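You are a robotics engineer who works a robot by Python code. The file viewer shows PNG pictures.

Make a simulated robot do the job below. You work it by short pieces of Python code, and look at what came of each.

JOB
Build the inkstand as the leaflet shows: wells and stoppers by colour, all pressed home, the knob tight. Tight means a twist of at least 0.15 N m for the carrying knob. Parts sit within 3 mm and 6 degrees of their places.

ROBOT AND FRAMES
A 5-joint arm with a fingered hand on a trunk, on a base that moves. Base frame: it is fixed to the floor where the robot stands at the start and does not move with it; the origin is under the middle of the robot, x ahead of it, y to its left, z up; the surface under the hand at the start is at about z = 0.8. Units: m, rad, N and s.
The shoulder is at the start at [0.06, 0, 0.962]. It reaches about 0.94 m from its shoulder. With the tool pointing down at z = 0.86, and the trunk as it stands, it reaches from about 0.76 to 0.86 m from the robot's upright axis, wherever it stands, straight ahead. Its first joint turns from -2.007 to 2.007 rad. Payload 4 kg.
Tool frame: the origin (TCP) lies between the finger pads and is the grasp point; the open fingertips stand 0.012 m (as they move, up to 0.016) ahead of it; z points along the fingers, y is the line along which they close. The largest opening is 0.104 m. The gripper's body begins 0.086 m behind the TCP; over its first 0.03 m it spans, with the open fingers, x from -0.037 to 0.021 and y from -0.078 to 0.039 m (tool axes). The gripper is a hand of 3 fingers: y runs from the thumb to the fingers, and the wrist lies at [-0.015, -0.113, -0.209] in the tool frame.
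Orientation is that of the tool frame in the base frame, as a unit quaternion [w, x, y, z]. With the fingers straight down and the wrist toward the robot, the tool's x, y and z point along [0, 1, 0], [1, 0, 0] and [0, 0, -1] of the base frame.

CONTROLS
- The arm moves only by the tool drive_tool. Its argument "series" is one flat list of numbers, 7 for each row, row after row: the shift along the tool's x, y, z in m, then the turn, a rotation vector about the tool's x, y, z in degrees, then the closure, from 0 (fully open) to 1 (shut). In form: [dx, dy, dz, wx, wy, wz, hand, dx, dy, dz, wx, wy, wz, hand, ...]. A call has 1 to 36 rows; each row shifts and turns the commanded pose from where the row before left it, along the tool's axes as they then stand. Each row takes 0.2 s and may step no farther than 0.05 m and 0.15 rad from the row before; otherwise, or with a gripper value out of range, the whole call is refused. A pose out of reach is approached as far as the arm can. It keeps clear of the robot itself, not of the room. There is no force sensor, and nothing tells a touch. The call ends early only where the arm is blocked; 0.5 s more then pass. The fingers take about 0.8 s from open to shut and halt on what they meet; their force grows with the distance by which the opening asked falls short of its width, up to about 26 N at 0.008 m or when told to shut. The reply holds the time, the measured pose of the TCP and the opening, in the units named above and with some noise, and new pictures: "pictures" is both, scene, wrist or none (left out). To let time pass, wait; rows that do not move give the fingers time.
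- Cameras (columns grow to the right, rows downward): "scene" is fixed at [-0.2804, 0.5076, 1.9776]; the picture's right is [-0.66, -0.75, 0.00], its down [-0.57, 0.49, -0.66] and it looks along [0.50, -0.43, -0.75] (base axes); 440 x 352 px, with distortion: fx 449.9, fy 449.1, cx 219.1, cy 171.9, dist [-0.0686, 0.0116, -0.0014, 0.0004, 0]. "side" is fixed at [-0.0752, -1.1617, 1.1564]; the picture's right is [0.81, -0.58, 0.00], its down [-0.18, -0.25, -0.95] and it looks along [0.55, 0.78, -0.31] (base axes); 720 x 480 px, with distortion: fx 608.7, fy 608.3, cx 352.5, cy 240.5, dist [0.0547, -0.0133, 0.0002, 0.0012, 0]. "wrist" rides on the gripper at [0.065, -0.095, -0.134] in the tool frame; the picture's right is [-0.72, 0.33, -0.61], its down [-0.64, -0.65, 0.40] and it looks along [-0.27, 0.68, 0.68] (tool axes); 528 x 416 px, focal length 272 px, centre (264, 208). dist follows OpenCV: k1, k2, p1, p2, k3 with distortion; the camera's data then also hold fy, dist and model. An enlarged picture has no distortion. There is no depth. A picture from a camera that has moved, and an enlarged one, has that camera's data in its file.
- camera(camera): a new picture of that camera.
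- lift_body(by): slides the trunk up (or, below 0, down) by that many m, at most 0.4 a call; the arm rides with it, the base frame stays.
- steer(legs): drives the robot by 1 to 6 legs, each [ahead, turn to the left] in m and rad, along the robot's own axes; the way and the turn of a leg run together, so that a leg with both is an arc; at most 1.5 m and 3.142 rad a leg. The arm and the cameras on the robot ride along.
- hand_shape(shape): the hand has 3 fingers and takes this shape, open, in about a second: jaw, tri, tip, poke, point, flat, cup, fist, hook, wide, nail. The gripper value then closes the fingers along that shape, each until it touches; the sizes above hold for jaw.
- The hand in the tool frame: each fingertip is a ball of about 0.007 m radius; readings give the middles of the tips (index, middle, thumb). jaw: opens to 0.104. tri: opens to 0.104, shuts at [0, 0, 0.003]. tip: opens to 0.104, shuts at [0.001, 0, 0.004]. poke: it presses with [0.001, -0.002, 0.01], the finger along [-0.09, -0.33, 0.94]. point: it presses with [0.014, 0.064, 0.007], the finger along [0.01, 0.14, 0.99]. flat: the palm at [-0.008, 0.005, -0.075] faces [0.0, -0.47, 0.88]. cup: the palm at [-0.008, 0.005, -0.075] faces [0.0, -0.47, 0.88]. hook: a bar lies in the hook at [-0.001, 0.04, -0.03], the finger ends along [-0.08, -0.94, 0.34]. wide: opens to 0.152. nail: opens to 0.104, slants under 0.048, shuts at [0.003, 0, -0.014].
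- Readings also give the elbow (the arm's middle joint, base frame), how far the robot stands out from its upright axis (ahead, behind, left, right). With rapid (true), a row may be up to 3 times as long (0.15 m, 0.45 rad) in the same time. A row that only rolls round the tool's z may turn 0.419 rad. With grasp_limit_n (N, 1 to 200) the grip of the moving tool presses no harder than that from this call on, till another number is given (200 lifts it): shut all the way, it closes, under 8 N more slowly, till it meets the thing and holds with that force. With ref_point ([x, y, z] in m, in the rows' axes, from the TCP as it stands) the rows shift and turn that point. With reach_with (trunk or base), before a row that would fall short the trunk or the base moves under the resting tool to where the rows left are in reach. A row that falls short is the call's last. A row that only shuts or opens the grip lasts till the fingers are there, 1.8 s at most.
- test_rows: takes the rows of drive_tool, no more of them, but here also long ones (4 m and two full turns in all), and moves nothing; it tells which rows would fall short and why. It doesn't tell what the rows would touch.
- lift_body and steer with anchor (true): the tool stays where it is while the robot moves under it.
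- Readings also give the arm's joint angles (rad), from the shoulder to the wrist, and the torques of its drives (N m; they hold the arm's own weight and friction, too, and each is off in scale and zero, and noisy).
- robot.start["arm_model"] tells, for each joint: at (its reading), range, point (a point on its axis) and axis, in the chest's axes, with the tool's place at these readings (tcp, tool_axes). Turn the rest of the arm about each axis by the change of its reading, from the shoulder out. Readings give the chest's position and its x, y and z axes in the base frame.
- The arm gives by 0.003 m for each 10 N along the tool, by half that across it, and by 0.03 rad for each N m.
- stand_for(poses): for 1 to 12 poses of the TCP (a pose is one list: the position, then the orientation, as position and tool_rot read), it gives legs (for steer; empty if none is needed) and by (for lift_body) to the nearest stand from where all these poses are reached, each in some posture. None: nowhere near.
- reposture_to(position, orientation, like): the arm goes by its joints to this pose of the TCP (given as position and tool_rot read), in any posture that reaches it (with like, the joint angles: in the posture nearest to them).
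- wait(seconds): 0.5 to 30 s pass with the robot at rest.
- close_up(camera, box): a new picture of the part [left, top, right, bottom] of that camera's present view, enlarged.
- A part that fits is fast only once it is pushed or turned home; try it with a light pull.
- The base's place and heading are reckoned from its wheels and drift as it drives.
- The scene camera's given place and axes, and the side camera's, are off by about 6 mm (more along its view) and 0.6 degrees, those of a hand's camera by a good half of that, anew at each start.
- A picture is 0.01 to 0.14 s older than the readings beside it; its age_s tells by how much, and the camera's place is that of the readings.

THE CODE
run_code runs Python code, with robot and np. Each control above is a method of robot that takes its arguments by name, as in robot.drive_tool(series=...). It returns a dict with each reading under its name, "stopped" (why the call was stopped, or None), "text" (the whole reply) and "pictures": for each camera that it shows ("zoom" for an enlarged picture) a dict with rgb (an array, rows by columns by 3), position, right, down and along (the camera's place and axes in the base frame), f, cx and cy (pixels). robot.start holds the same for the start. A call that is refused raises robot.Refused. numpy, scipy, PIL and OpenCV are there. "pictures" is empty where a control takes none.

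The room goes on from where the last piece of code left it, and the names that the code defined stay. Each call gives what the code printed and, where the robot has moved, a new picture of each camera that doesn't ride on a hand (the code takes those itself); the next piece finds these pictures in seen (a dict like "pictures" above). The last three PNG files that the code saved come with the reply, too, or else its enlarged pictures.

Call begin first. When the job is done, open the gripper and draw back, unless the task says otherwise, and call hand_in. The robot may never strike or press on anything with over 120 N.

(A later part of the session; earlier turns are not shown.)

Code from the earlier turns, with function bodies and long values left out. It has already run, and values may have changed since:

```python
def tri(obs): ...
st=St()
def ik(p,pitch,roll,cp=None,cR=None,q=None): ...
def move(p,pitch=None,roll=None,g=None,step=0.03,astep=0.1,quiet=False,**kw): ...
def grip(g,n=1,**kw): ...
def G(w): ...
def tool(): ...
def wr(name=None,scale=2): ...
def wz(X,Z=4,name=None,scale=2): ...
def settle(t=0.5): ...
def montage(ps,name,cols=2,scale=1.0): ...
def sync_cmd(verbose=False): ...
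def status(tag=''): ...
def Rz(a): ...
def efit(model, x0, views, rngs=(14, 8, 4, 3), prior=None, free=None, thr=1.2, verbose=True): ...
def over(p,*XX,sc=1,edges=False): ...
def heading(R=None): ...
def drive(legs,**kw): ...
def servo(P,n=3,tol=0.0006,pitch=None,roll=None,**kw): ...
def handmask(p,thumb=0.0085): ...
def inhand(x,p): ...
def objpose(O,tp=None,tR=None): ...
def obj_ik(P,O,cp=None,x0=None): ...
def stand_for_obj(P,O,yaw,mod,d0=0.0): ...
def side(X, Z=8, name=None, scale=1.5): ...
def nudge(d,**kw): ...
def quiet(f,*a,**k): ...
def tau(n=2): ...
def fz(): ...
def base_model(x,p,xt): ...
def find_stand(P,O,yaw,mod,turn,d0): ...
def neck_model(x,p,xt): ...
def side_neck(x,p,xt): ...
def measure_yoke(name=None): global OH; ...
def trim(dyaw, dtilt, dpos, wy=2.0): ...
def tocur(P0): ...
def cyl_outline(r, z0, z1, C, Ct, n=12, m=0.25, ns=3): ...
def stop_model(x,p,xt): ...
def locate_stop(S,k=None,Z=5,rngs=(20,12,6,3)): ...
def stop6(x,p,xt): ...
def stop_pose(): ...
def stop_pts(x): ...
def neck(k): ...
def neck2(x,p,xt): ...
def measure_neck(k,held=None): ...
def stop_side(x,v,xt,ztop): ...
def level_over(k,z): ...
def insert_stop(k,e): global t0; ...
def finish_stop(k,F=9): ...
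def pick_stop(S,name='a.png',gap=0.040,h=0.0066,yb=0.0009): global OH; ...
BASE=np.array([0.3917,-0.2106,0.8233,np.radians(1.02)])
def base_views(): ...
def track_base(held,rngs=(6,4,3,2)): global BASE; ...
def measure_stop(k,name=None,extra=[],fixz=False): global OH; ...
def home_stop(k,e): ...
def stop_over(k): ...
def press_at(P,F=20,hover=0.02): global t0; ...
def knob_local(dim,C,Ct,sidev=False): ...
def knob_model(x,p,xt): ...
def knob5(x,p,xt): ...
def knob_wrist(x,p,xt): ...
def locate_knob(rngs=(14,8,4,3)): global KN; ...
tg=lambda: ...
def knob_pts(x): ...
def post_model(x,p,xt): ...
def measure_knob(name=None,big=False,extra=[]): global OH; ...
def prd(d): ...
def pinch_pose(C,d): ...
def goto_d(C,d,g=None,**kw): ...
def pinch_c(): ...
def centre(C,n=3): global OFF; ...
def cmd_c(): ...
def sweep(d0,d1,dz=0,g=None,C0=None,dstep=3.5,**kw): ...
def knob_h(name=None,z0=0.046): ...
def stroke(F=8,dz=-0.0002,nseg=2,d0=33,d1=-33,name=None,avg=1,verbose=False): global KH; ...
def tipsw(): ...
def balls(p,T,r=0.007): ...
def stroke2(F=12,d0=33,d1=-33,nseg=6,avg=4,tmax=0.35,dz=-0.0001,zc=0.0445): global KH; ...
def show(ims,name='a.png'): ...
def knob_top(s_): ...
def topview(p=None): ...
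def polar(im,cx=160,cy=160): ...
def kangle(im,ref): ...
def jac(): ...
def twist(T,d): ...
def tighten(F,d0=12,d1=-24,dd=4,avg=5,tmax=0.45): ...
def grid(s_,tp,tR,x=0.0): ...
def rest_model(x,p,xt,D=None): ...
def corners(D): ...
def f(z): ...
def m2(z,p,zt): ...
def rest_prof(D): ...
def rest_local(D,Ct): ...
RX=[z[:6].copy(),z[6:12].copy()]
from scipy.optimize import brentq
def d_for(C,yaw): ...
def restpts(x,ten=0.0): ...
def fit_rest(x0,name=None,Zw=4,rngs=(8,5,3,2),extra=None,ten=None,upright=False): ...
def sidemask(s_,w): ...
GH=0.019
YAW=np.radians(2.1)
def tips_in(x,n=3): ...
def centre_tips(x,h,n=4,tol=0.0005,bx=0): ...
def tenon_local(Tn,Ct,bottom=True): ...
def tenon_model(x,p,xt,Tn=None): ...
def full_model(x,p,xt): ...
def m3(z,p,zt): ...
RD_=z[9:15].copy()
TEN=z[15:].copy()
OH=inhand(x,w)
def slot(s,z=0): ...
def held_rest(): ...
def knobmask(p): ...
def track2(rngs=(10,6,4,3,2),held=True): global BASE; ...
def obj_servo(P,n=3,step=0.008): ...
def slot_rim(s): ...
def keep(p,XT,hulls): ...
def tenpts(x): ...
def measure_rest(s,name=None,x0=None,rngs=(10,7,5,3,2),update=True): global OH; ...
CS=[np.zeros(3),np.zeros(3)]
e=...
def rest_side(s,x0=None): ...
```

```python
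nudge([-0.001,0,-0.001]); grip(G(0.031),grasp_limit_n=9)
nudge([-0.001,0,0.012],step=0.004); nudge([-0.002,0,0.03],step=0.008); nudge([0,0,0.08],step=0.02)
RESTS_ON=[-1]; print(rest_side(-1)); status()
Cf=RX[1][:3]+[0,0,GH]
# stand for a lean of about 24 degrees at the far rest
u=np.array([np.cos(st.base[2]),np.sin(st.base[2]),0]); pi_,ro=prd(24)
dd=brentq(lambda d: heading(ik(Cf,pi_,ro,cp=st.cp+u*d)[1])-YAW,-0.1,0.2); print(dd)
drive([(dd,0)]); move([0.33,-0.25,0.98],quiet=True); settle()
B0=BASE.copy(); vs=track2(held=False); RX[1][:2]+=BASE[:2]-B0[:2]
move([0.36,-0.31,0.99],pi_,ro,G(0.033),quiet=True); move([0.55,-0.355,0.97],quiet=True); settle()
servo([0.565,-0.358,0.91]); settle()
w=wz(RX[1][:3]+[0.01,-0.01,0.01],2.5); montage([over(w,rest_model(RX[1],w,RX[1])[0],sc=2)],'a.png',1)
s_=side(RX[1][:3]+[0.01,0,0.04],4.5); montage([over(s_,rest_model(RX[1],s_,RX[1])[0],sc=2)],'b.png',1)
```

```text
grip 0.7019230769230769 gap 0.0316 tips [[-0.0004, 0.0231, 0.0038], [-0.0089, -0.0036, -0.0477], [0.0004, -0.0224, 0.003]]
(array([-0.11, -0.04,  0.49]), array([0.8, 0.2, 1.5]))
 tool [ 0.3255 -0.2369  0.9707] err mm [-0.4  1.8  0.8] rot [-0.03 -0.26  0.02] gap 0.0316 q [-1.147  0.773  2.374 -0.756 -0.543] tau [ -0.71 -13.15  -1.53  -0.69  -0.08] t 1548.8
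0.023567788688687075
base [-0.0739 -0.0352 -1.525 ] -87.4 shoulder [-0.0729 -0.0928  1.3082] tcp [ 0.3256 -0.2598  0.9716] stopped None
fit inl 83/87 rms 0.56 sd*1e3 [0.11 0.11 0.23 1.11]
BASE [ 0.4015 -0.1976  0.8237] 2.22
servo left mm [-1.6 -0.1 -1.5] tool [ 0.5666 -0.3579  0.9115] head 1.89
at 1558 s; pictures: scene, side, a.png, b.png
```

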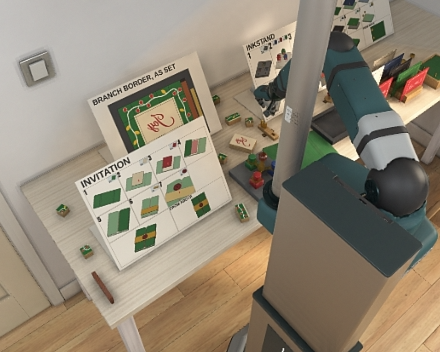

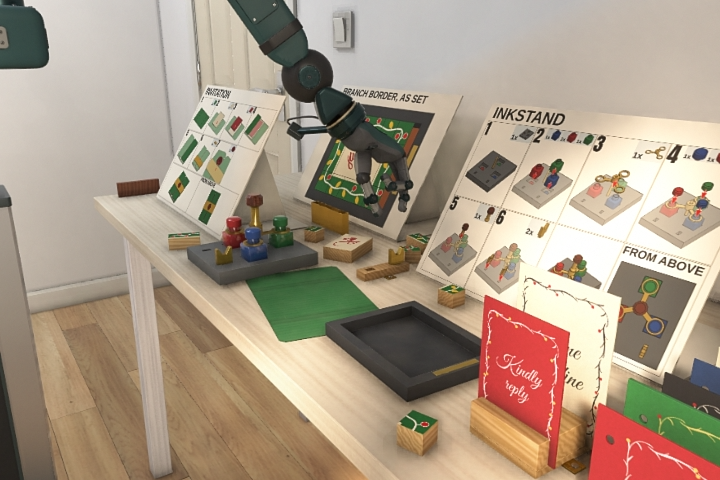

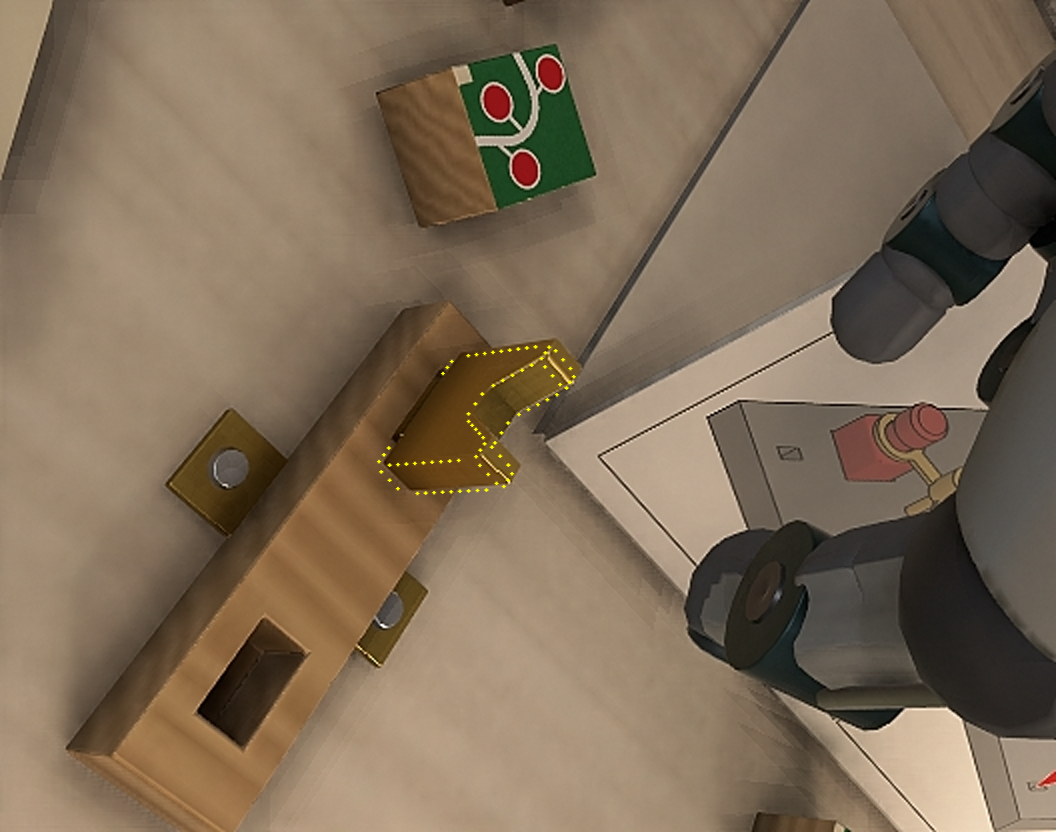

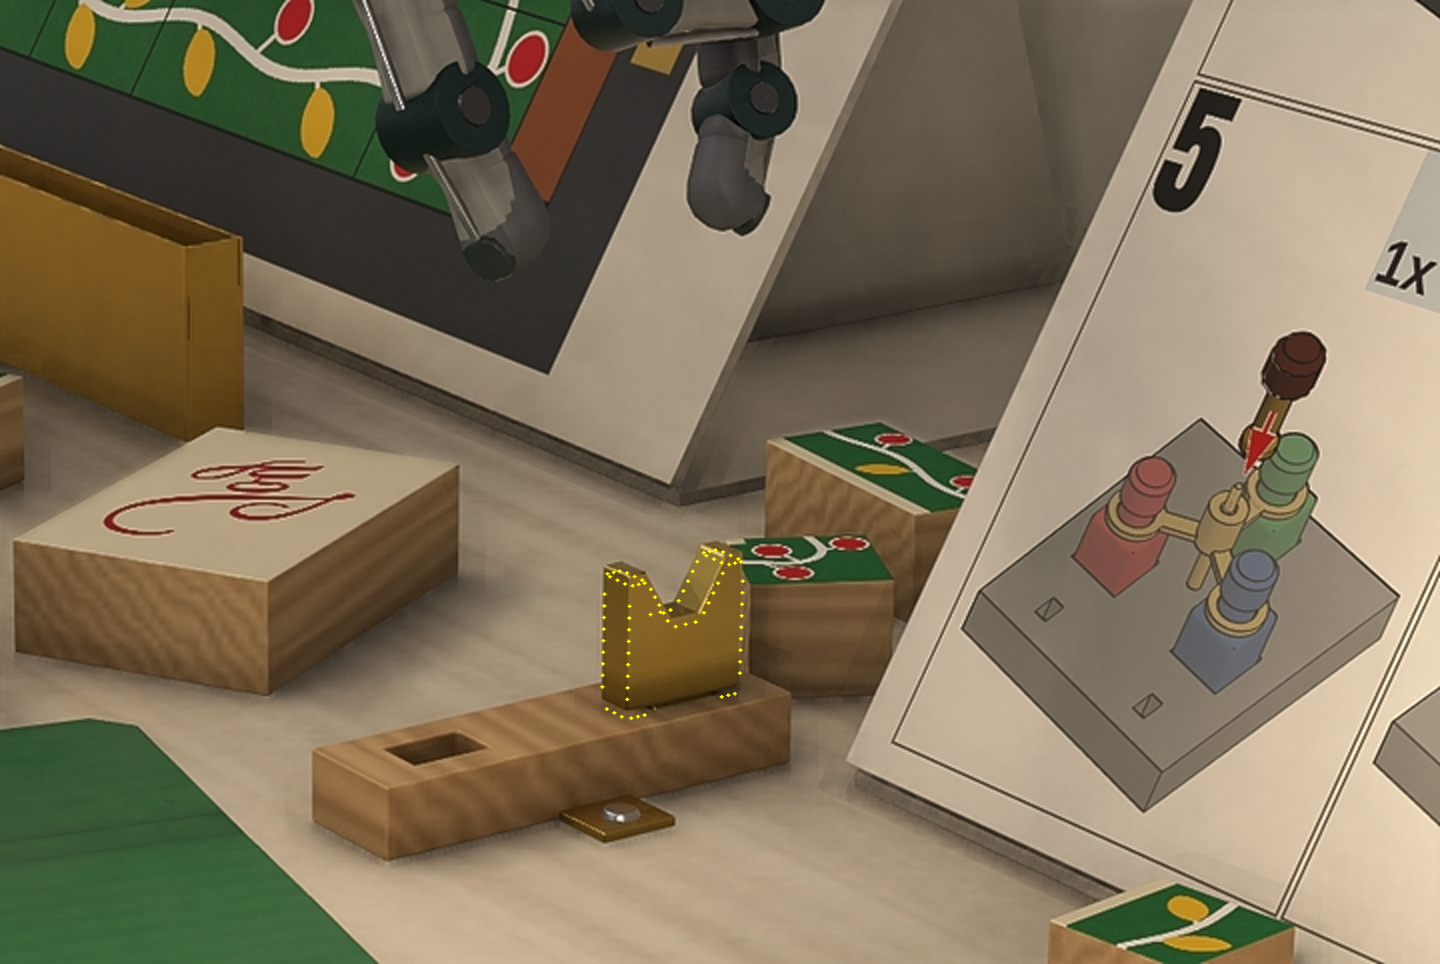

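```python
print('stamp corner',tri([(w,497/2,209/2),(s_,748/2,586/2)]),tri([(w,596/2,174/2),(s_,893/2,581/2)]),tri([(w,452/2,67/2),(s_,726/2,541/2)]))
print('leaflet corner',tri([(w,547/2,440/2),(s_,847/2,759/2)]))
RX[1][2]+=0.0018; RX[1][3:]=[0,0,YAW]
x,w,s_=fit_rest(RX[1],None,upright=True,rngs=(12,8,5,3,2)); RX[1][:3]=x[:3]
C=RX[1][:3]+[0,0,GH]; dR=d_for(C,YAW); print(C,dR); sync_cmd(True)
goto_d(C+[0,0,0.045],dR,G(0.033),step=0.012); settle()
goto_d(C+[0,0,0.02],dR,step=0.008); settle(); centre_tips(RX[1],GH+0.02,2,0.0008,-0.0005)
x,w,s_=fit_rest(RX[1],'a.png',upright=True); RX[1][:3]=x[:3]; b=wr('b.png')
```

```text
stamp corner (array([ 0.6111, -0.3399,  0.823 ]), [0.0005, 0.0005]) (array([ 0.6361, -0.3517,  0.823 ]), [0.0004, 0.0004]) (array([ 0.6233, -0.3154,  0.8228]), [0.0003, 0.0003])
leaflet corner (array([ 0.5989, -0.388 ,  0.8059]), [0.0003, 0.0003])
fit inl 145/164 rms 0.69 sd*1e3 [0.04 0.07 0.03 4.18 1.71 2.77]
rest [ 0.5786 -0.3604  0.8143] [ 0.48 -0.01  1.91]
[ 0.5786 -0.3604  0.8333] 23.8895376267688
cmd offset mm [0.1426 0.1682 0.8233] deg [0.0198 0.0114 0.0297]
tips [[24.6, -1.3, 37.4], [-24.2, -1.1, 37.9]]
tips [[24.3, -0.7, 38.6], [-24.5, -0.5, 39.1]]
fit inl 136/163 rms 0.74 sd*1e3 [0.04 0.08 0.03 4.48 1.76 2.34]
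rest [ 0.5785 -0.3606  0.8143] [0.49 0.01 2.04]
at 1565 s; pictures: scene, side, a.png, b.png
```

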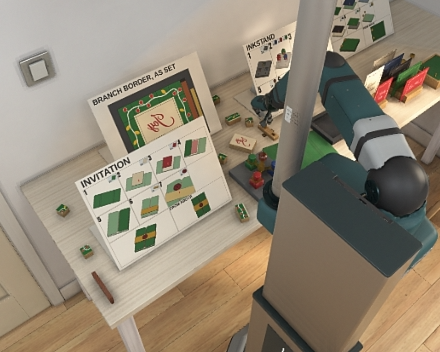

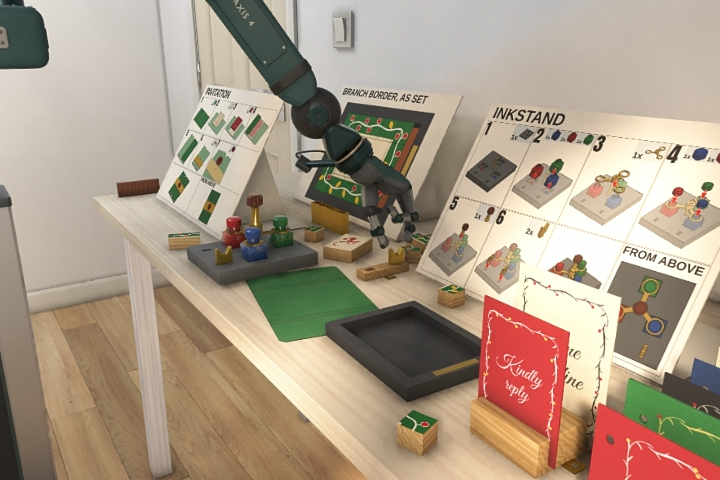

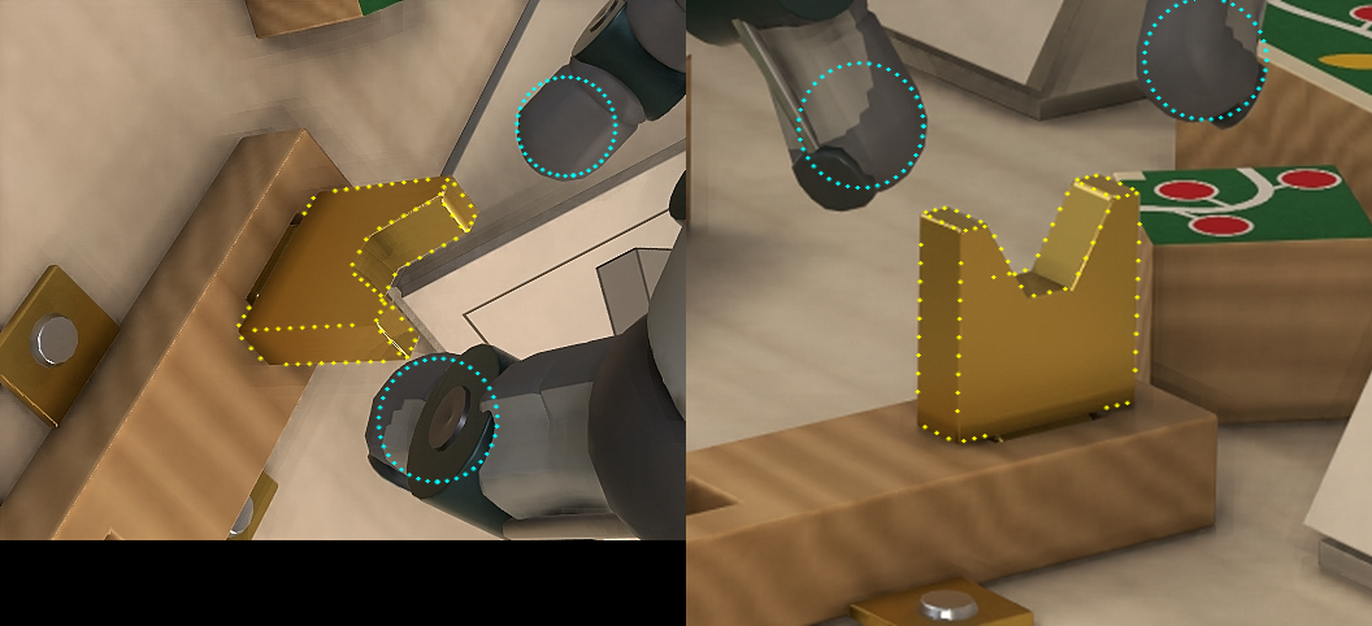

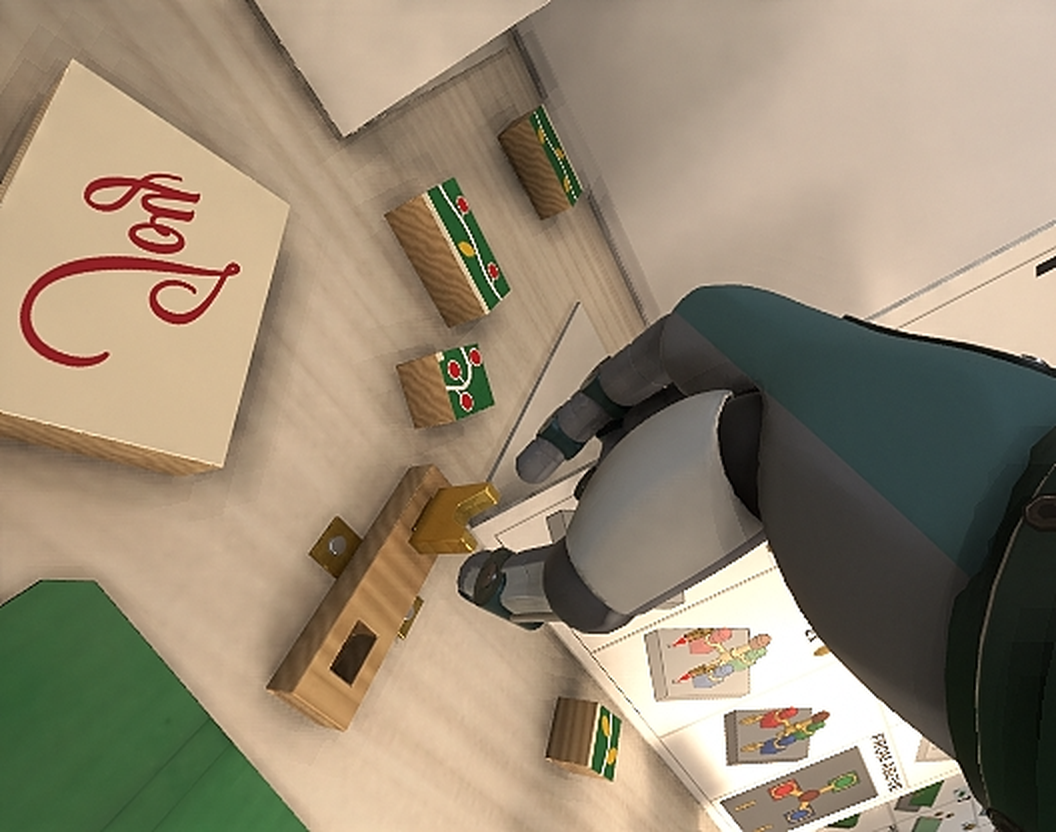

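```python
nudge([0,0.0005,-0.02],step=0.004); centre_tips(RX[1],GH,4,bx=0.0)
T=tips_in(RX[1]); print((T*1e3).round(1))
assert np.abs(T[:,1]).max()<0.0016
grip(G(0.018),grasp_limit_n=5); grip(1.0,grasp_limit_n=9); print((tips_in(RX[1])*1e3).round(1))
x,w,s_=fit_rest(RX[1],'a.png'); OH=inhand(x,w); t0=tau(2)
for i in range(4):
    nudge([0,0,0.003],step=0.002); print(st.gap,round(fz(),1),((tool()[0]-st.pc)*1e3).round(1))
    assert st.gap>0.015 and fz()>-5
nudge([-0.001,0,0.02],step=0.005)
x,w,s_=fit_rest(objpose(OH),'b.png',rngs=(12,8,5,3,2)); OH=inhand(x,w); print(OH[0]*1e3)
```

```text
tips [[24.5, 0.8, 20.0], [-24.3, 1.0, 20.6]]
tips [[25.4, 0.2, 18.7], [-23.4, 0.4, 19.2]]
tips [[23.4, -0.3, 18.2], [-25.4, -0.1, 18.7]]
tips [[23.6, -0.4, 18.9], [-25.2, -0.1, 19.5]]
[[ 25.2   0.7  18.5]
 [-23.6   0.8  19. ]]
grip 0.8269230769230769 gap 0.0248 tips [[-0.0001, 0.0189, 0.0044], [-0.0085, -0.0036, -0.0512], [0.0001, -0.0178, 0.0031]]
grip 1.0 gap 0.0242 tips [[0.0006, 0.0186, 0.0045], [-0.0092, -0.0032, -0.0566], [-0.0003, -0.0176, 0.0021]]
[[ 17.9   2.1  17. ]
 [-17.4   1.2  19.9]]
fit inl 79/82 rms 0.62 sd*1e3 [0.05 0.06 0.03 4.23 2.37 2.87]
rest [ 0.5789 -0.3601  0.8147] [0.49 1.17 2.2 ]
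0.0232 0.2 [-0.8  0.4 -0.7]
0.0228 -0.0 [-0.6 -0.2 -0.6]
0.0227 0.4 [ 0.4 -0.4 -0.1]
0.0227 -0.2 [0.6 1.1 0.1]
fit inl 67/76 rms 0.63 sd*1e3 [0.07 0.09 0.04 5.36 2.9  3.25]
rest [ 0.5784 -0.3594  0.8471] [ 1.48 -0.33  0.57]
[ 5.6568  0.0574 21.4039]
at 1590 s; pictures: scene, side, a.png, b.png
```

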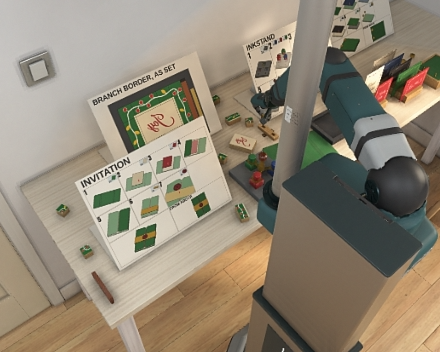

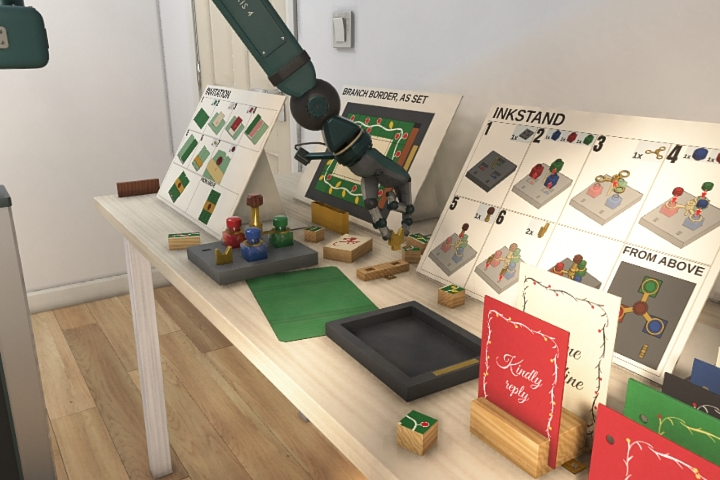

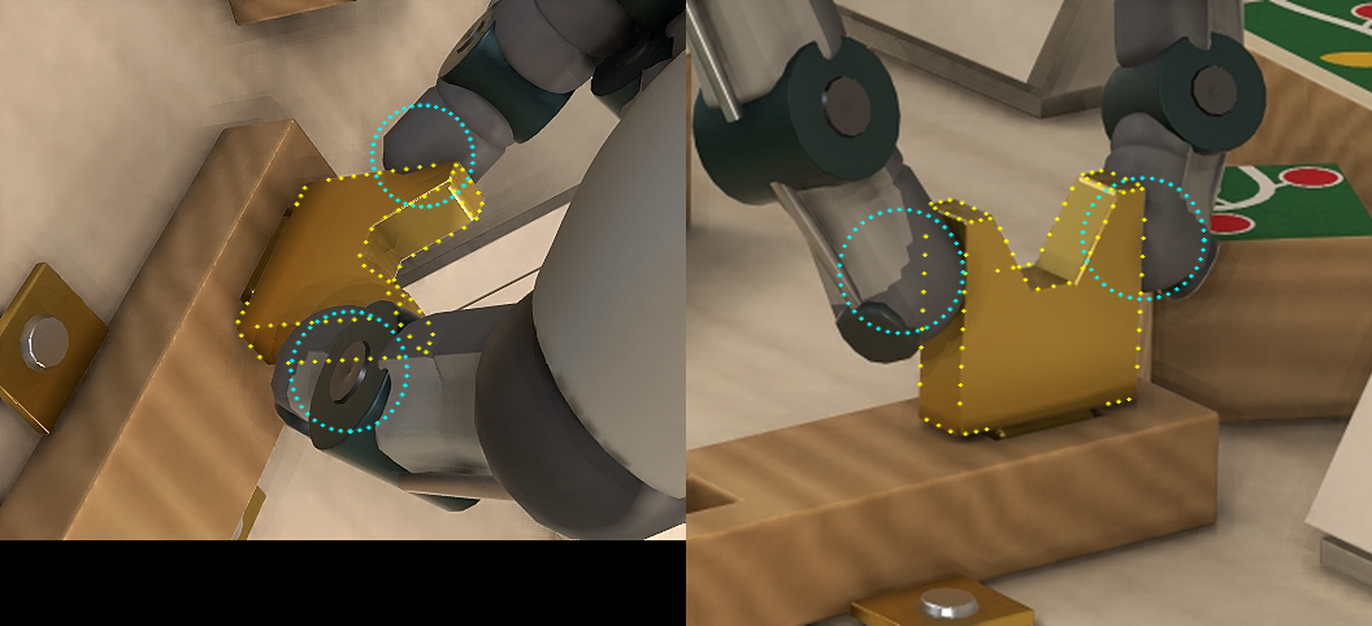

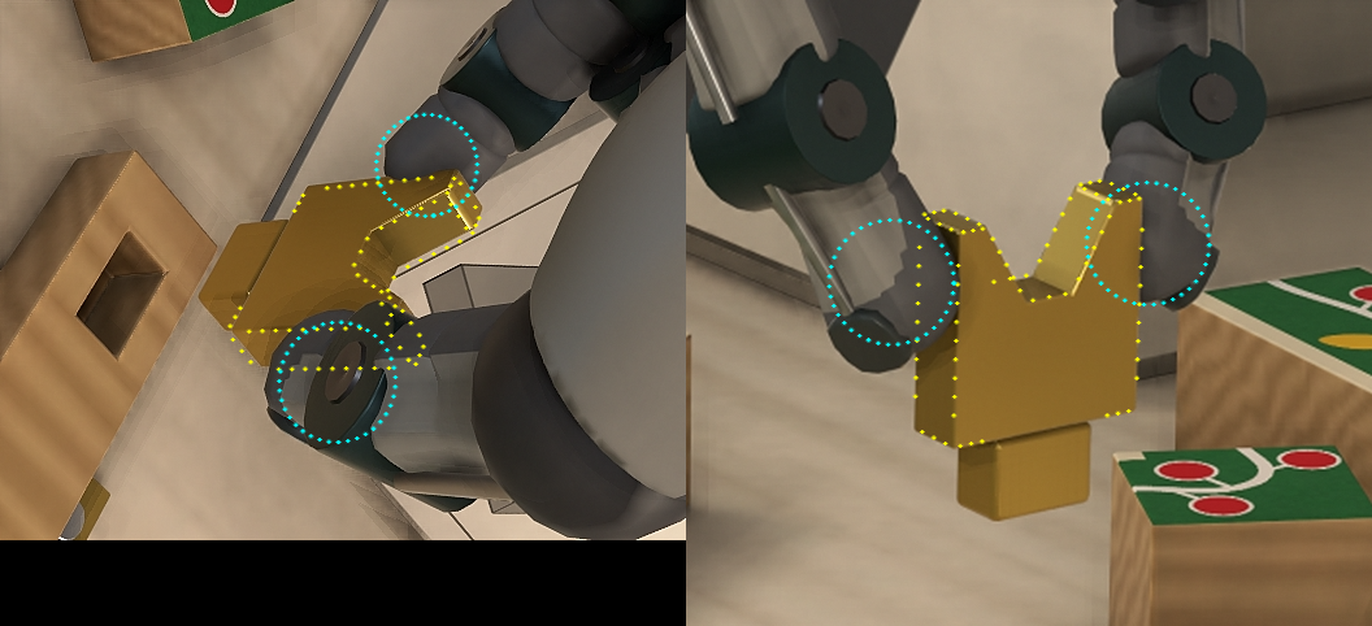

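```python
w=wz(x[:3]+[0,0,0.003],5); s_=side(x[:3]+[0,0,0.004],12); w['mask']=handmask(w); s_['mask']=sidemask(s_,w)
z=efit(m3,np.r_[x,0,0,0.0005,RD_,TEN],[w,s_],rngs=(12,8,5,3,2),thr=0.9,free=range(9),prior=lambda z:z[6:9]/0.001)
print(z[:3],np.degrees(z[3:6]),z[6:9]*1e3); montage([over(w,m3(z,w,z)[0]),over(s_,m3(z,s_,z)[0])[:,96:624]],'b.png',2,1.3)
x=z[:6].copy(); x[:3]+=z[6:9]; OH=inhand(x,w); print(OH[0]*1e3)
move([0.56,-0.355,0.98],quiet=True,step=0.015)
move([0.33,-0.27,0.98],quiet=True,step=0.015); settle(); sync_cmd(True); status()
d=stand_for_obj(slot(1,0.02),OH,BASE[3],np.pi); print('drive',d); assert -0.16<d<-0.06
drive([(d,0)])
p,pi_,ro,yw,ok=obj_ik(slot(1,0.085)-[0.008,0,0],OH); move(p,pi_,ro,quiet=True,step=0.01); settle(); status(); print(np.degrees(yw))
vs=track2(); montage([over(vs[0],base_model(BASE,vs[0],BASE)[0],full_model(objpose(OH),vs[0],objpose(OH))[0],sc=2)],'a.png',1)
```

```text
fit inl 129/137 rms 0.56 sd*1e3 [0.62 0.89 0.35 1.95 1.36 2.55 0.62 0.92 0.37]
[ 0.576  -0.3627  0.8482] [0.6593 0.1524 1.5672] [ 2.3001  3.8559 -0.0648]
[ 5.8424  0.0145 20.2576]
cmd offset mm [-0.5856 -0.2363  0.2838] deg [-0.0214  0.0176  0.0108]
 tool [ 0.329  -0.2693  0.9814] err mm [-0.4  0.9  1.1] rot [ 0.06 -0.06 -0.01] gap 0.0227 q [-1.129  0.731  2.353 -0.661 -0.531] tau [ -0.84 -13.74  -2.31  -0.6   -0.1 ] t 1596.9
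drive -0.09972205304109562
base [-0.0806  0.0635 -1.528 ] -87.5 shoulder [-0.076   0.0017  1.3064] tcp [ 0.3259 -0.1747  0.9806] stopped None
 tool [ 0.3168 -0.1583  0.9301] err mm [0.1 0.9 0.3] rot [ 0.19  0.17 -0.21] gap 0.0213 q [-1.152  0.902  2.318 -0.798 -0.536] tau [ -0.67 -14.81  -0.36  -0.64  -0.1 ] t 1600.3
2.1908551801835587
fit inl 60/61 rms 0.30 sd*1e3 [0.07 0.08 0.12 0.65]
BASE [ 0.4016 -0.1998  0.8236] 2.17
at 1600 s; pictures: scene, side, b.png, a.png
```

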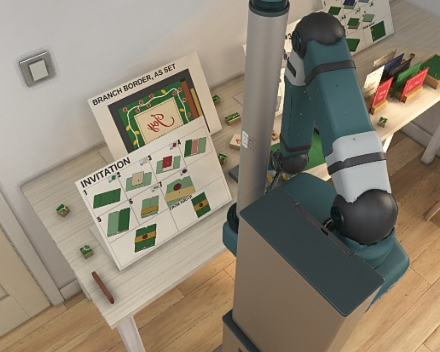

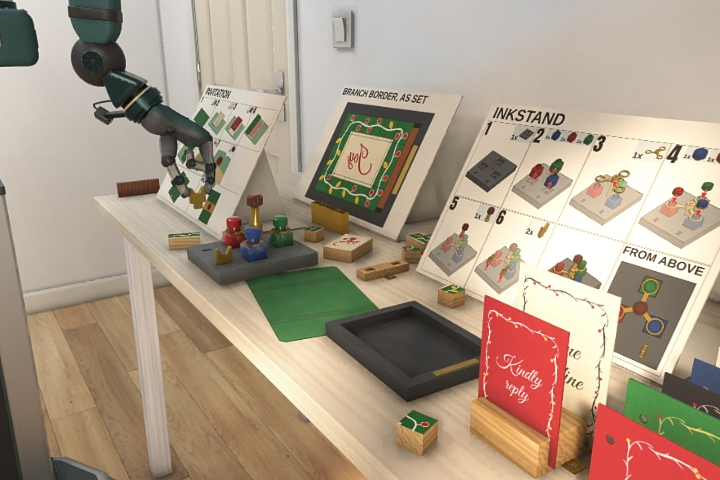

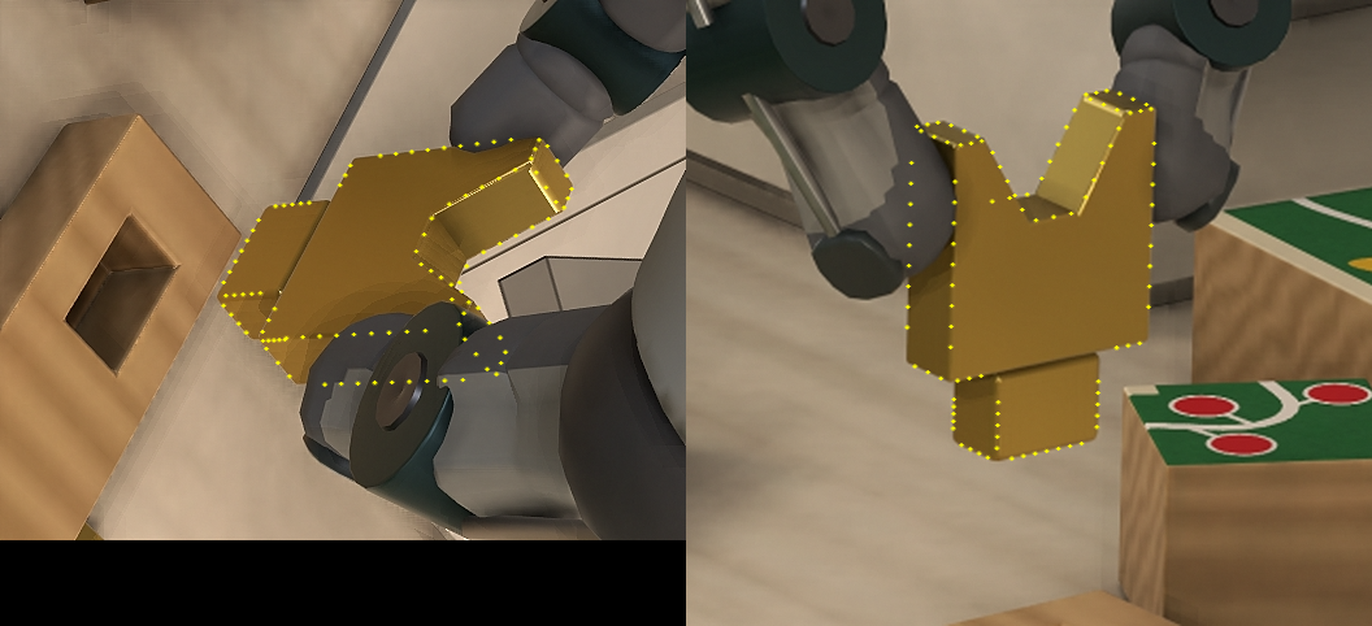

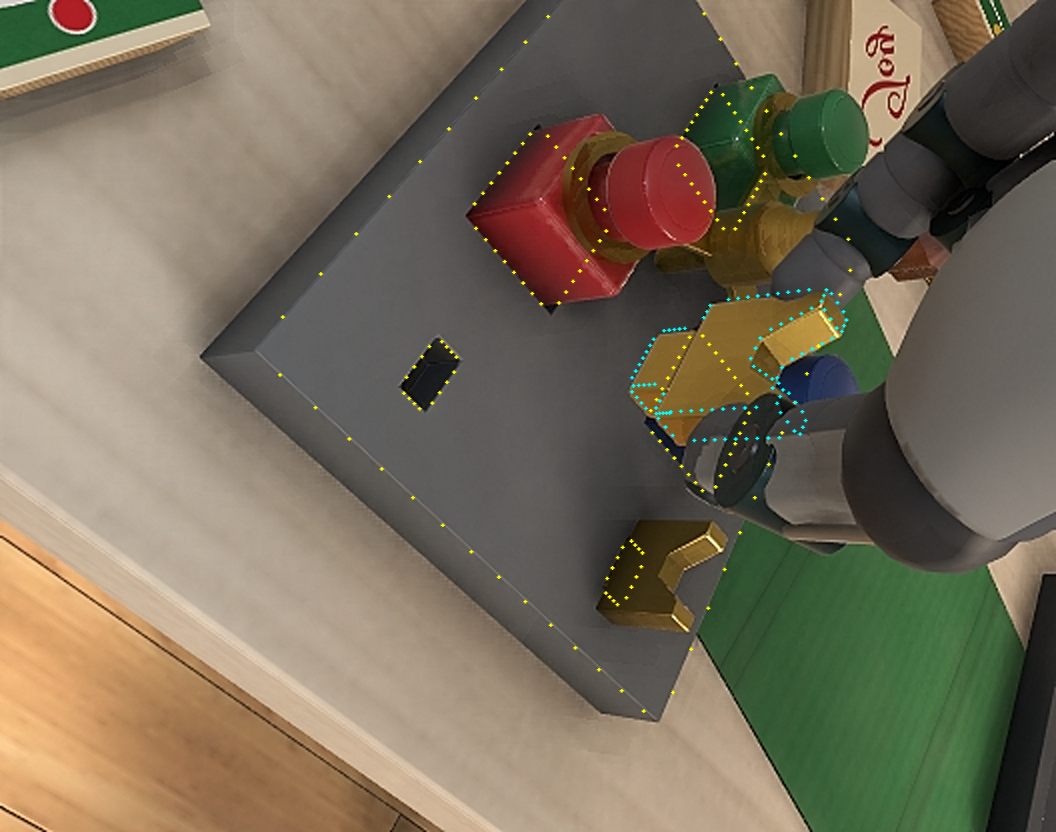

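```python
CS=[np.zeros(3),np.zeros(3)]
obj_servo(slot(1,0.04)-[0.002,0,0]); obj_servo(slot(1,0.019)-[0.001,0,0],step=0.005)
e,u_,yw=measure_rest(1,'a.png',rngs=(14,10,7,5,3,2)); b=side(slot(1,0.035)+[0.015,0,0],6,'b.png')
```

```text
fit inl 132/150 rms 0.68 sd*1e3 [0.04 0.04 0.03 3.48 2.09 4.29]
REST tenon tip mm [-0.39 -1.32  7.42] tilt [-0.6  -0.73] yaw 0.42 in hand [ 5.3  0.7 21.9] camcorr [[0.4, -0.2, 0.4], [0.3, -0.0, 0.2]] 0.0215
at 1607 s; pictures: scene, side, a.png, b.png
```

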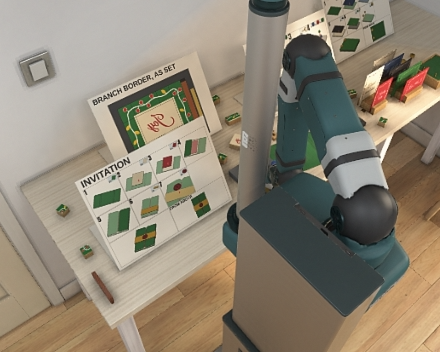

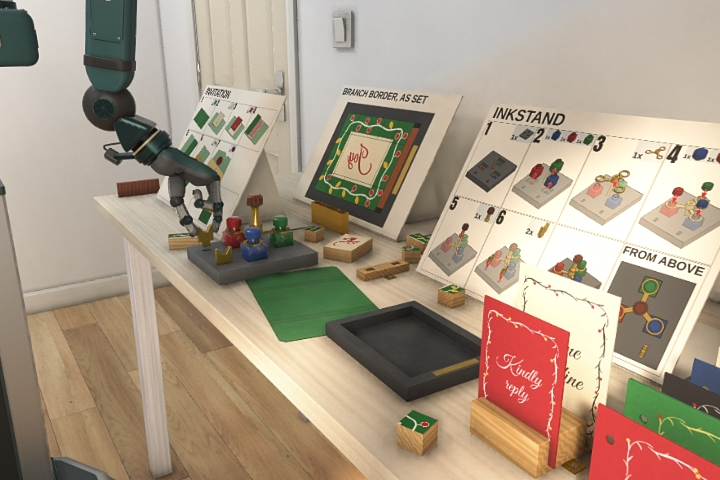

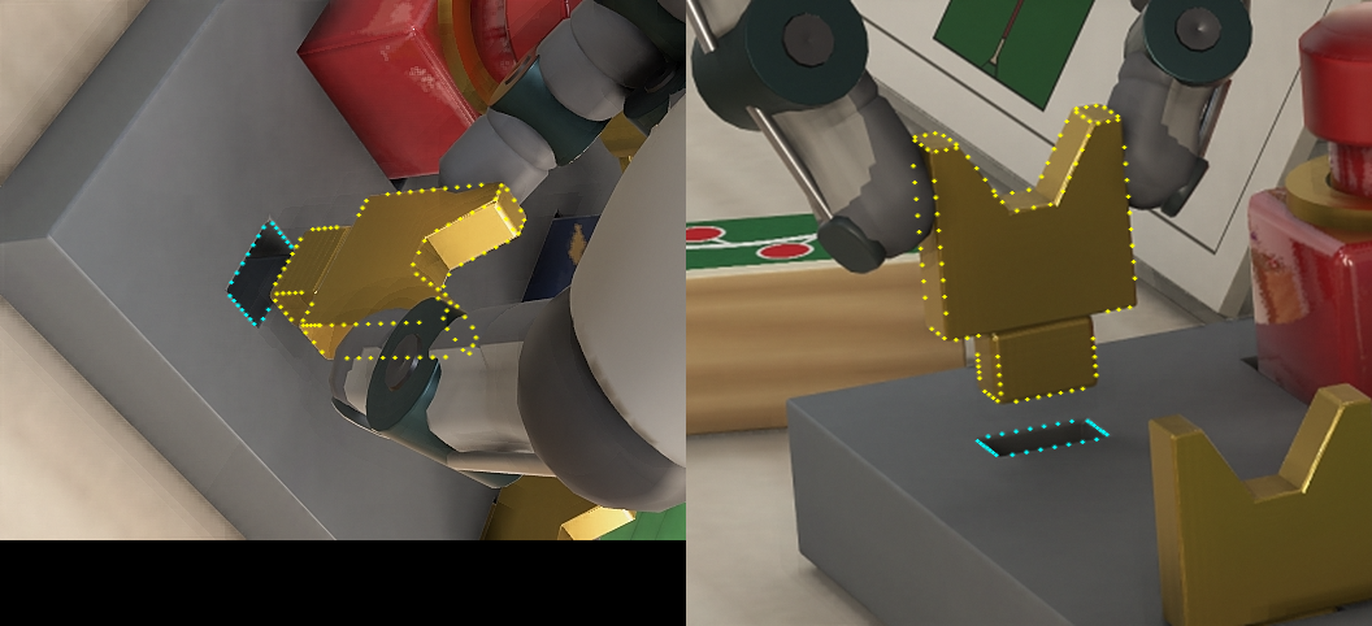

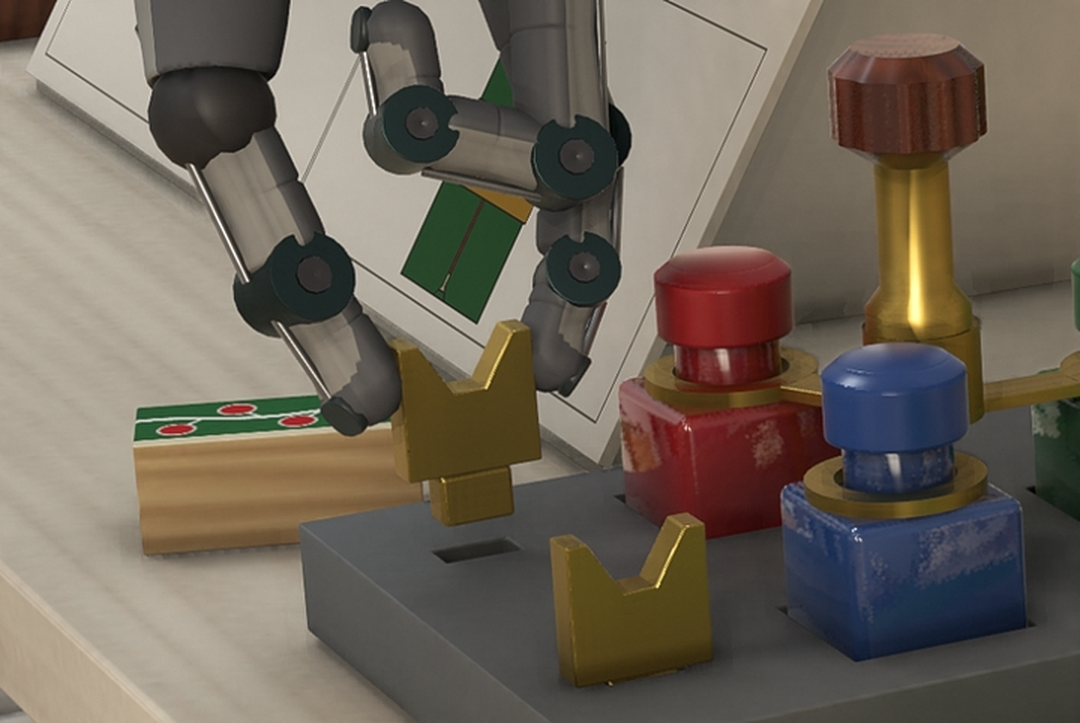

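```python
nudge([-e[0]*0.9,-e[1]*0.9,0.004-e[2]],step=0.002); e,u_,yw=measure_rest(1)
nudge([-e[0]*0.8,-e[1]*0.8,0.0018-e[2]],step=0.002); e,u_,yw=measure_rest(1,'a.png')
for i in range(3):
    if np.abs(e[:2]).max()<0.00045: break
    nudge([-e[0]*0.7,-e[1]*0.7,0]); e,u_,yw=measure_rest(1,'a.png')
if np.abs(e[:2]).max()<0.0006:
    t0=tau(3)
    for i in range(4):
        nudge([np.clip(-e[0]*0.5,-0.0004,0.0004),np.clip(-e[1]*0.5,-0.0004,0.0004),-0.002],step=0.001); f_=fz(); print('fz',round(f_,1))
        e,u_,yw=measure_rest(1,'a.png')
        if f_>5 or np.abs(u_[:2]).max()>0.07: break
b=side(slot(1,0.03)+[0.015,0,0],6,'b.png')
```

```text
fit inl 135/148 rms 0.67 sd*1e3 [0.05 0.04 0.03 3.3  1.97 4.16]
REST tenon tip mm [-0.31  0.07  4.2 ] tilt [-0.1  -0.56] yaw 1.72 in hand [ 5.   0.5 21.9] camcorr [[-0.2, 0.4, -0.4], [0.3, -0.0, 0.2]] 0.0214
fit inl 130/148 rms 0.64 sd*1e3 [0.03 0.03 0.03 2.78 1.42 3.7 ]
REST tenon tip mm [-0.06 -0.02  2.59] tilt [ 0.09 -0.49] yaw 0.97 in hand [ 5.   0.4 21.9] camcorr [[-0.2, -0.3, 0.1], [0.4, -0.1, 0.2]] 0.0214
fz 0.2
(no rim in wrist)
fit inl 106/125 rms 0.71 sd*1e3 [0.03 0.05 0.03 3.81 1.79 5.25]
REST tenon tip mm [ 0.51  0.16 -0.15] tilt [ 0.14 -0.48] yaw 1.87 in hand [ 4.9  0.5 21.4] camcorr [[-0.3, -0.3, 0.0], [0.4, -0.1, 0.2]] 0.0214
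fz 0.0
(no rim in wrist)
fit inl 108/117 rms 0.73 sd*1e3 [0.04 0.06 0.03 4.08 1.98 5.6 ]
REST tenon tip mm [ 0.27 -0.27 -1.12] tilt [ 0.39 -0.69] yaw 1.75 in hand [ 4.8  0.5 21.8] camcorr [[0.1, -0.1, 0.1], [0.4, -0.1, 0.2]] 0.0215
fz 0.7
(no rim in wrist)
fit inl 105/113 rms 0.72 sd*1e3 [0.05 0.07 0.03 5.09 2.26 4.61]
REST tenon tip mm [-0.19 -0.01 -3.07] tilt [-0.33  0.41] yaw 1.72 in hand [ 4.4  0.9 22.2] camcorr [[0.1, -0.1, 0.2], [0.4, -0.1, 0.2]] 0.0215
fz 0.6
(no rim in wrist)
fit inl 93/103 rms 0.73 sd*1e3 [0.06 0.09 0.03 6.48 2.62 5.1 ]
REST tenon tip mm [ 0.09  0.27 -4.97] tilt [ 0.01 -0.34] yaw 1.66 in hand [ 4.8  0.6 21.6] camcorr [[0.0, -0.1, 0.1], [0.4, -0.1, 0.2]] 0.0215
at 1617 s; pictures: scene, side, a.png, b.png
```

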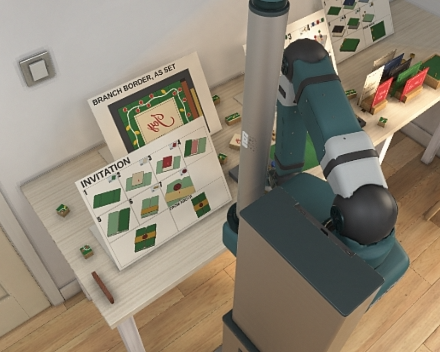

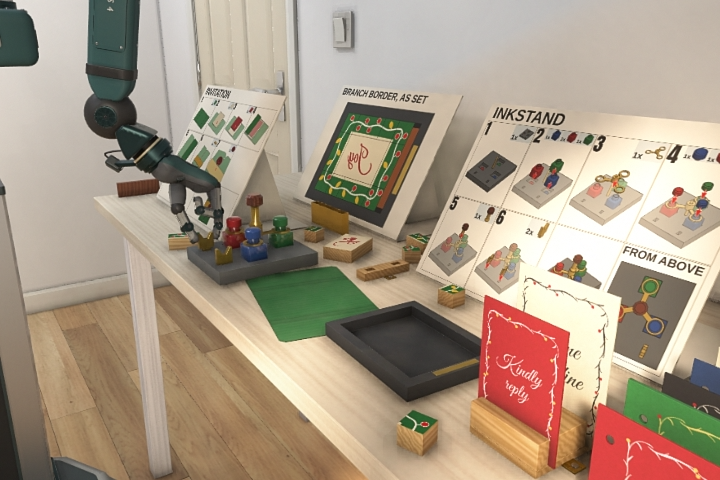

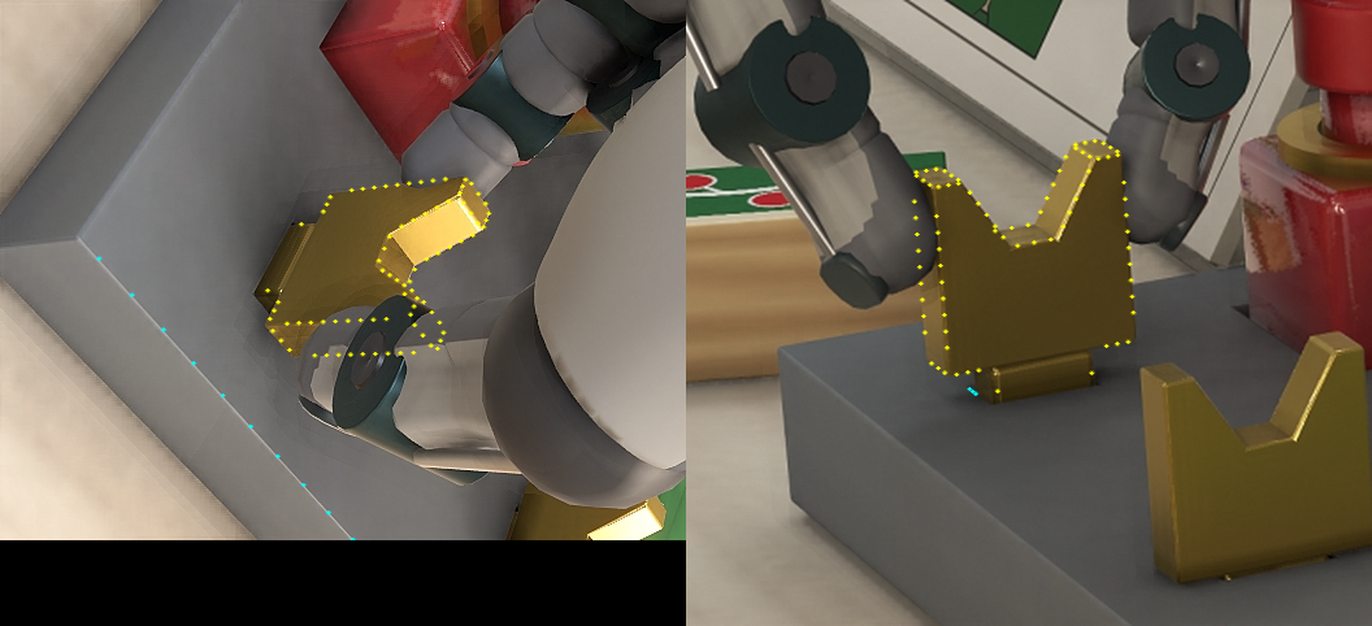

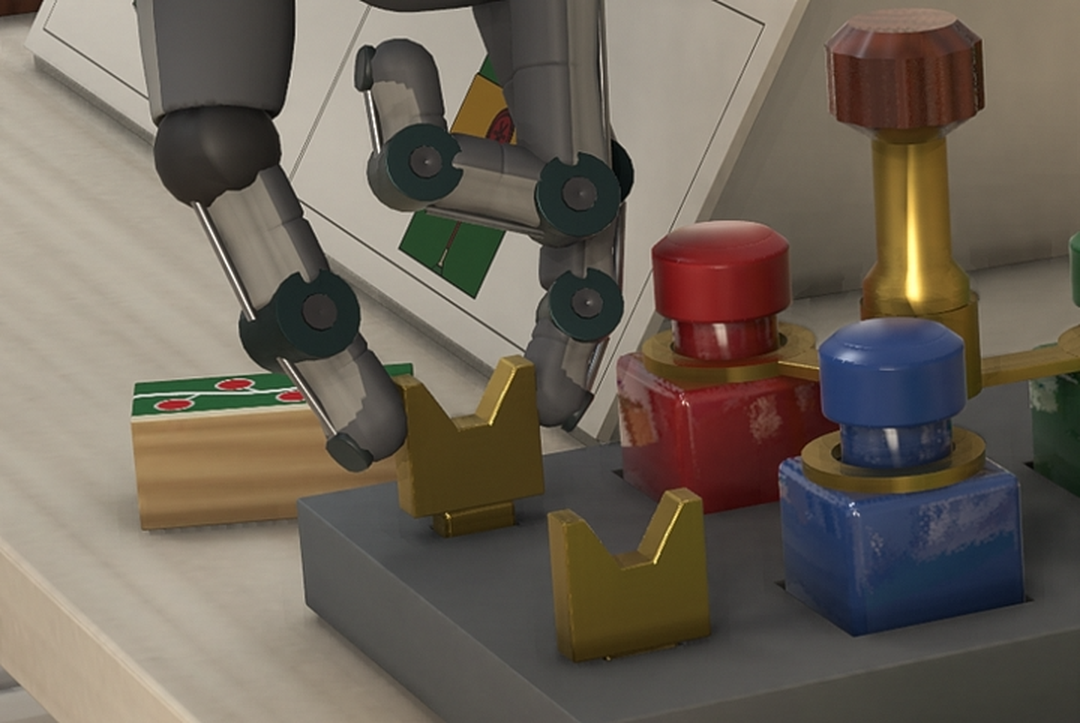

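```python
grip(1.0,grasp_limit_n=14)
for i in range(11):
    nudge([0,0,-0.001],step=0.001); settle(); f_=fz(); print('fz',round(f_,1),'tool err',((tool()[0]-st.pc)*1e3).round(1))
    e,u_,yw=quiet(measure_rest,1,'a.png')
    if f_>7.5 or np.abs(u_[:2]).max()>0.08: break
print(rest_side(1))
if e[2]<-0.0088:
    nudge([0,0,0.002],step=0.001); grip(1.0,grasp_limit_n=5); print(round(fz(),1),rest_side(1))
    for i in range(4):
        nudge([0,0,0.001],step=0.001); settle(); r_=rest_side(1); print('fz',round(fz(),1),r_,st.gap,((pinch_c()-slot(1))*1e3).round(1))
        if r_[0][2]>1.3 or fz()<-4: break
b=side(slot(1,0.01)+[0.005,-0.01,0],12,'b.png')
```

```text
grip 1.0 gap 0.0217 tips [[0.0005, 0.0182, 0.0033], [-0.0083, -0.0018, -0.0587], [0.0001, -0.0168, 0.0031]]
fz -0.1 tool err [0.6 0.1 0.8]
REST tenon tip mm [ 0.19  0.22 -6.43] tilt [1.22 0.42] yaw 2.13 in hand [ 5.2  0.8 21.9] camcorr [[0.3, -0.1, 0.3], [0.4, -0.1, 0.2]] 0.0208
fz 0.5 tool err [-0.4  0.1 -0.4]
REST tenon tip mm [-0.02 -0.12 -8.36] tilt [0.88 1.08] yaw 2.26 in hand [ 4.9  1.  22.1] camcorr [[-0.1, -0.1, 0.0], [0.4, -0.1, 0.2]] 0.0207
fz -0.0 tool err [-0.4  0.1  0.7]
REST tenon tip mm [ 0.    0.1  -8.46] tilt [0.75 1.71] yaw 0.08 in hand [ 5.2  1.1 22.1] camcorr [[-0.1, -0.1, 0.0], [0.4, -0.1, 0.2]] 0.0209
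fz 0.6 tool err [-0.2 -0.   0.2]
REST tenon tip mm [ 0.25  0.09 -9.35] tilt [0.47 1.88] yaw 0.08 in hand [ 5.2  1.  21.6] camcorr [[-0.2, -0.1, -0.1], [0.4, -0.1, 0.2]] 0.0209
fz 3.3 tool err [ 0.5 -0.1  1.1]
REST tenon tip mm [ 0.22  0.09 -9.48] tilt [0.17 0.69] yaw 0.61 in hand [ 5.   0.8 21.1] camcorr [[0.5, -0.1, 0.5], [0.4, -0.1, 0.2]] 0.021
fz 5.0 tool err [ 0.5 -0.3  2. ]
REST tenon tip mm [ 0.02 -0.63 -9.22] tilt [0.07 1.09] yaw 0.32 in hand [ 4.5  0.6 21. ] camcorr [[0.5, -0.1, 0.4], [0.4, -0.1, 0.2]] 0.0217
fz 7.2 tool err [-0.3  0.   2.5]
REST tenon tip mm [ 0.17 -0.18 -9.41] tilt [-0.04  0.56] yaw 0.77 in hand [ 4.5  1.  21. ] camcorr [[-0.0, -0.1, 0.1], [0.4, -0.1, 0.2]] 0.0218
fz 9.9 tool err [-0.3 -0.4  3.1]
REST tenon tip mm [ 0.1  -0.48 -9.42] tilt [-0.13  0.52] yaw 0.85 in hand [ 4.5  1.  20.5] camcorr [[0.1, -0.1, 0.1], [0.4, -0.1, 0.2]] 0.0217
(array([ 0.1 , -0.07,  0.49]), array([-0. ,  0. , -0.1]))
grip 1.0 gap 0.0209 tips [[-0.0003, 0.0187, 0.0038], [-0.0083, -0.0018, -0.0587], [0.0003, -0.0175, 0.0031]]
6.8 (array([ 0.1 , -0.06,  0.48]), array([ 0.2,  0. , -0.1]))
fz 5.1 (array([ 0.05, -0.06,  0.48]), array([ 0.1,  0.1, -0.2])) 0.0217 [-1.9  1.9 18.3]
fz 2.9 (array([ 0.04, -0.06,  0.48]), array([ 0.1,  0.1, -0.3])) 0.0219 [-1.4  2.6 18.5]
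fz 0.1 (array([ 0.07, -0.07,  0.42]), array([ 0.1,  0.1, -0.1])) 0.0207 [-1.1  2.2 19.5]
fz -3.3 (array([ 0.  , -0.05,  0.58]), array([2. , 0.1, 0.1])) 0.0204 [-0.8  1.7 20.9]
at 1639 s; pictures: scene, side, a.png, b.png
```

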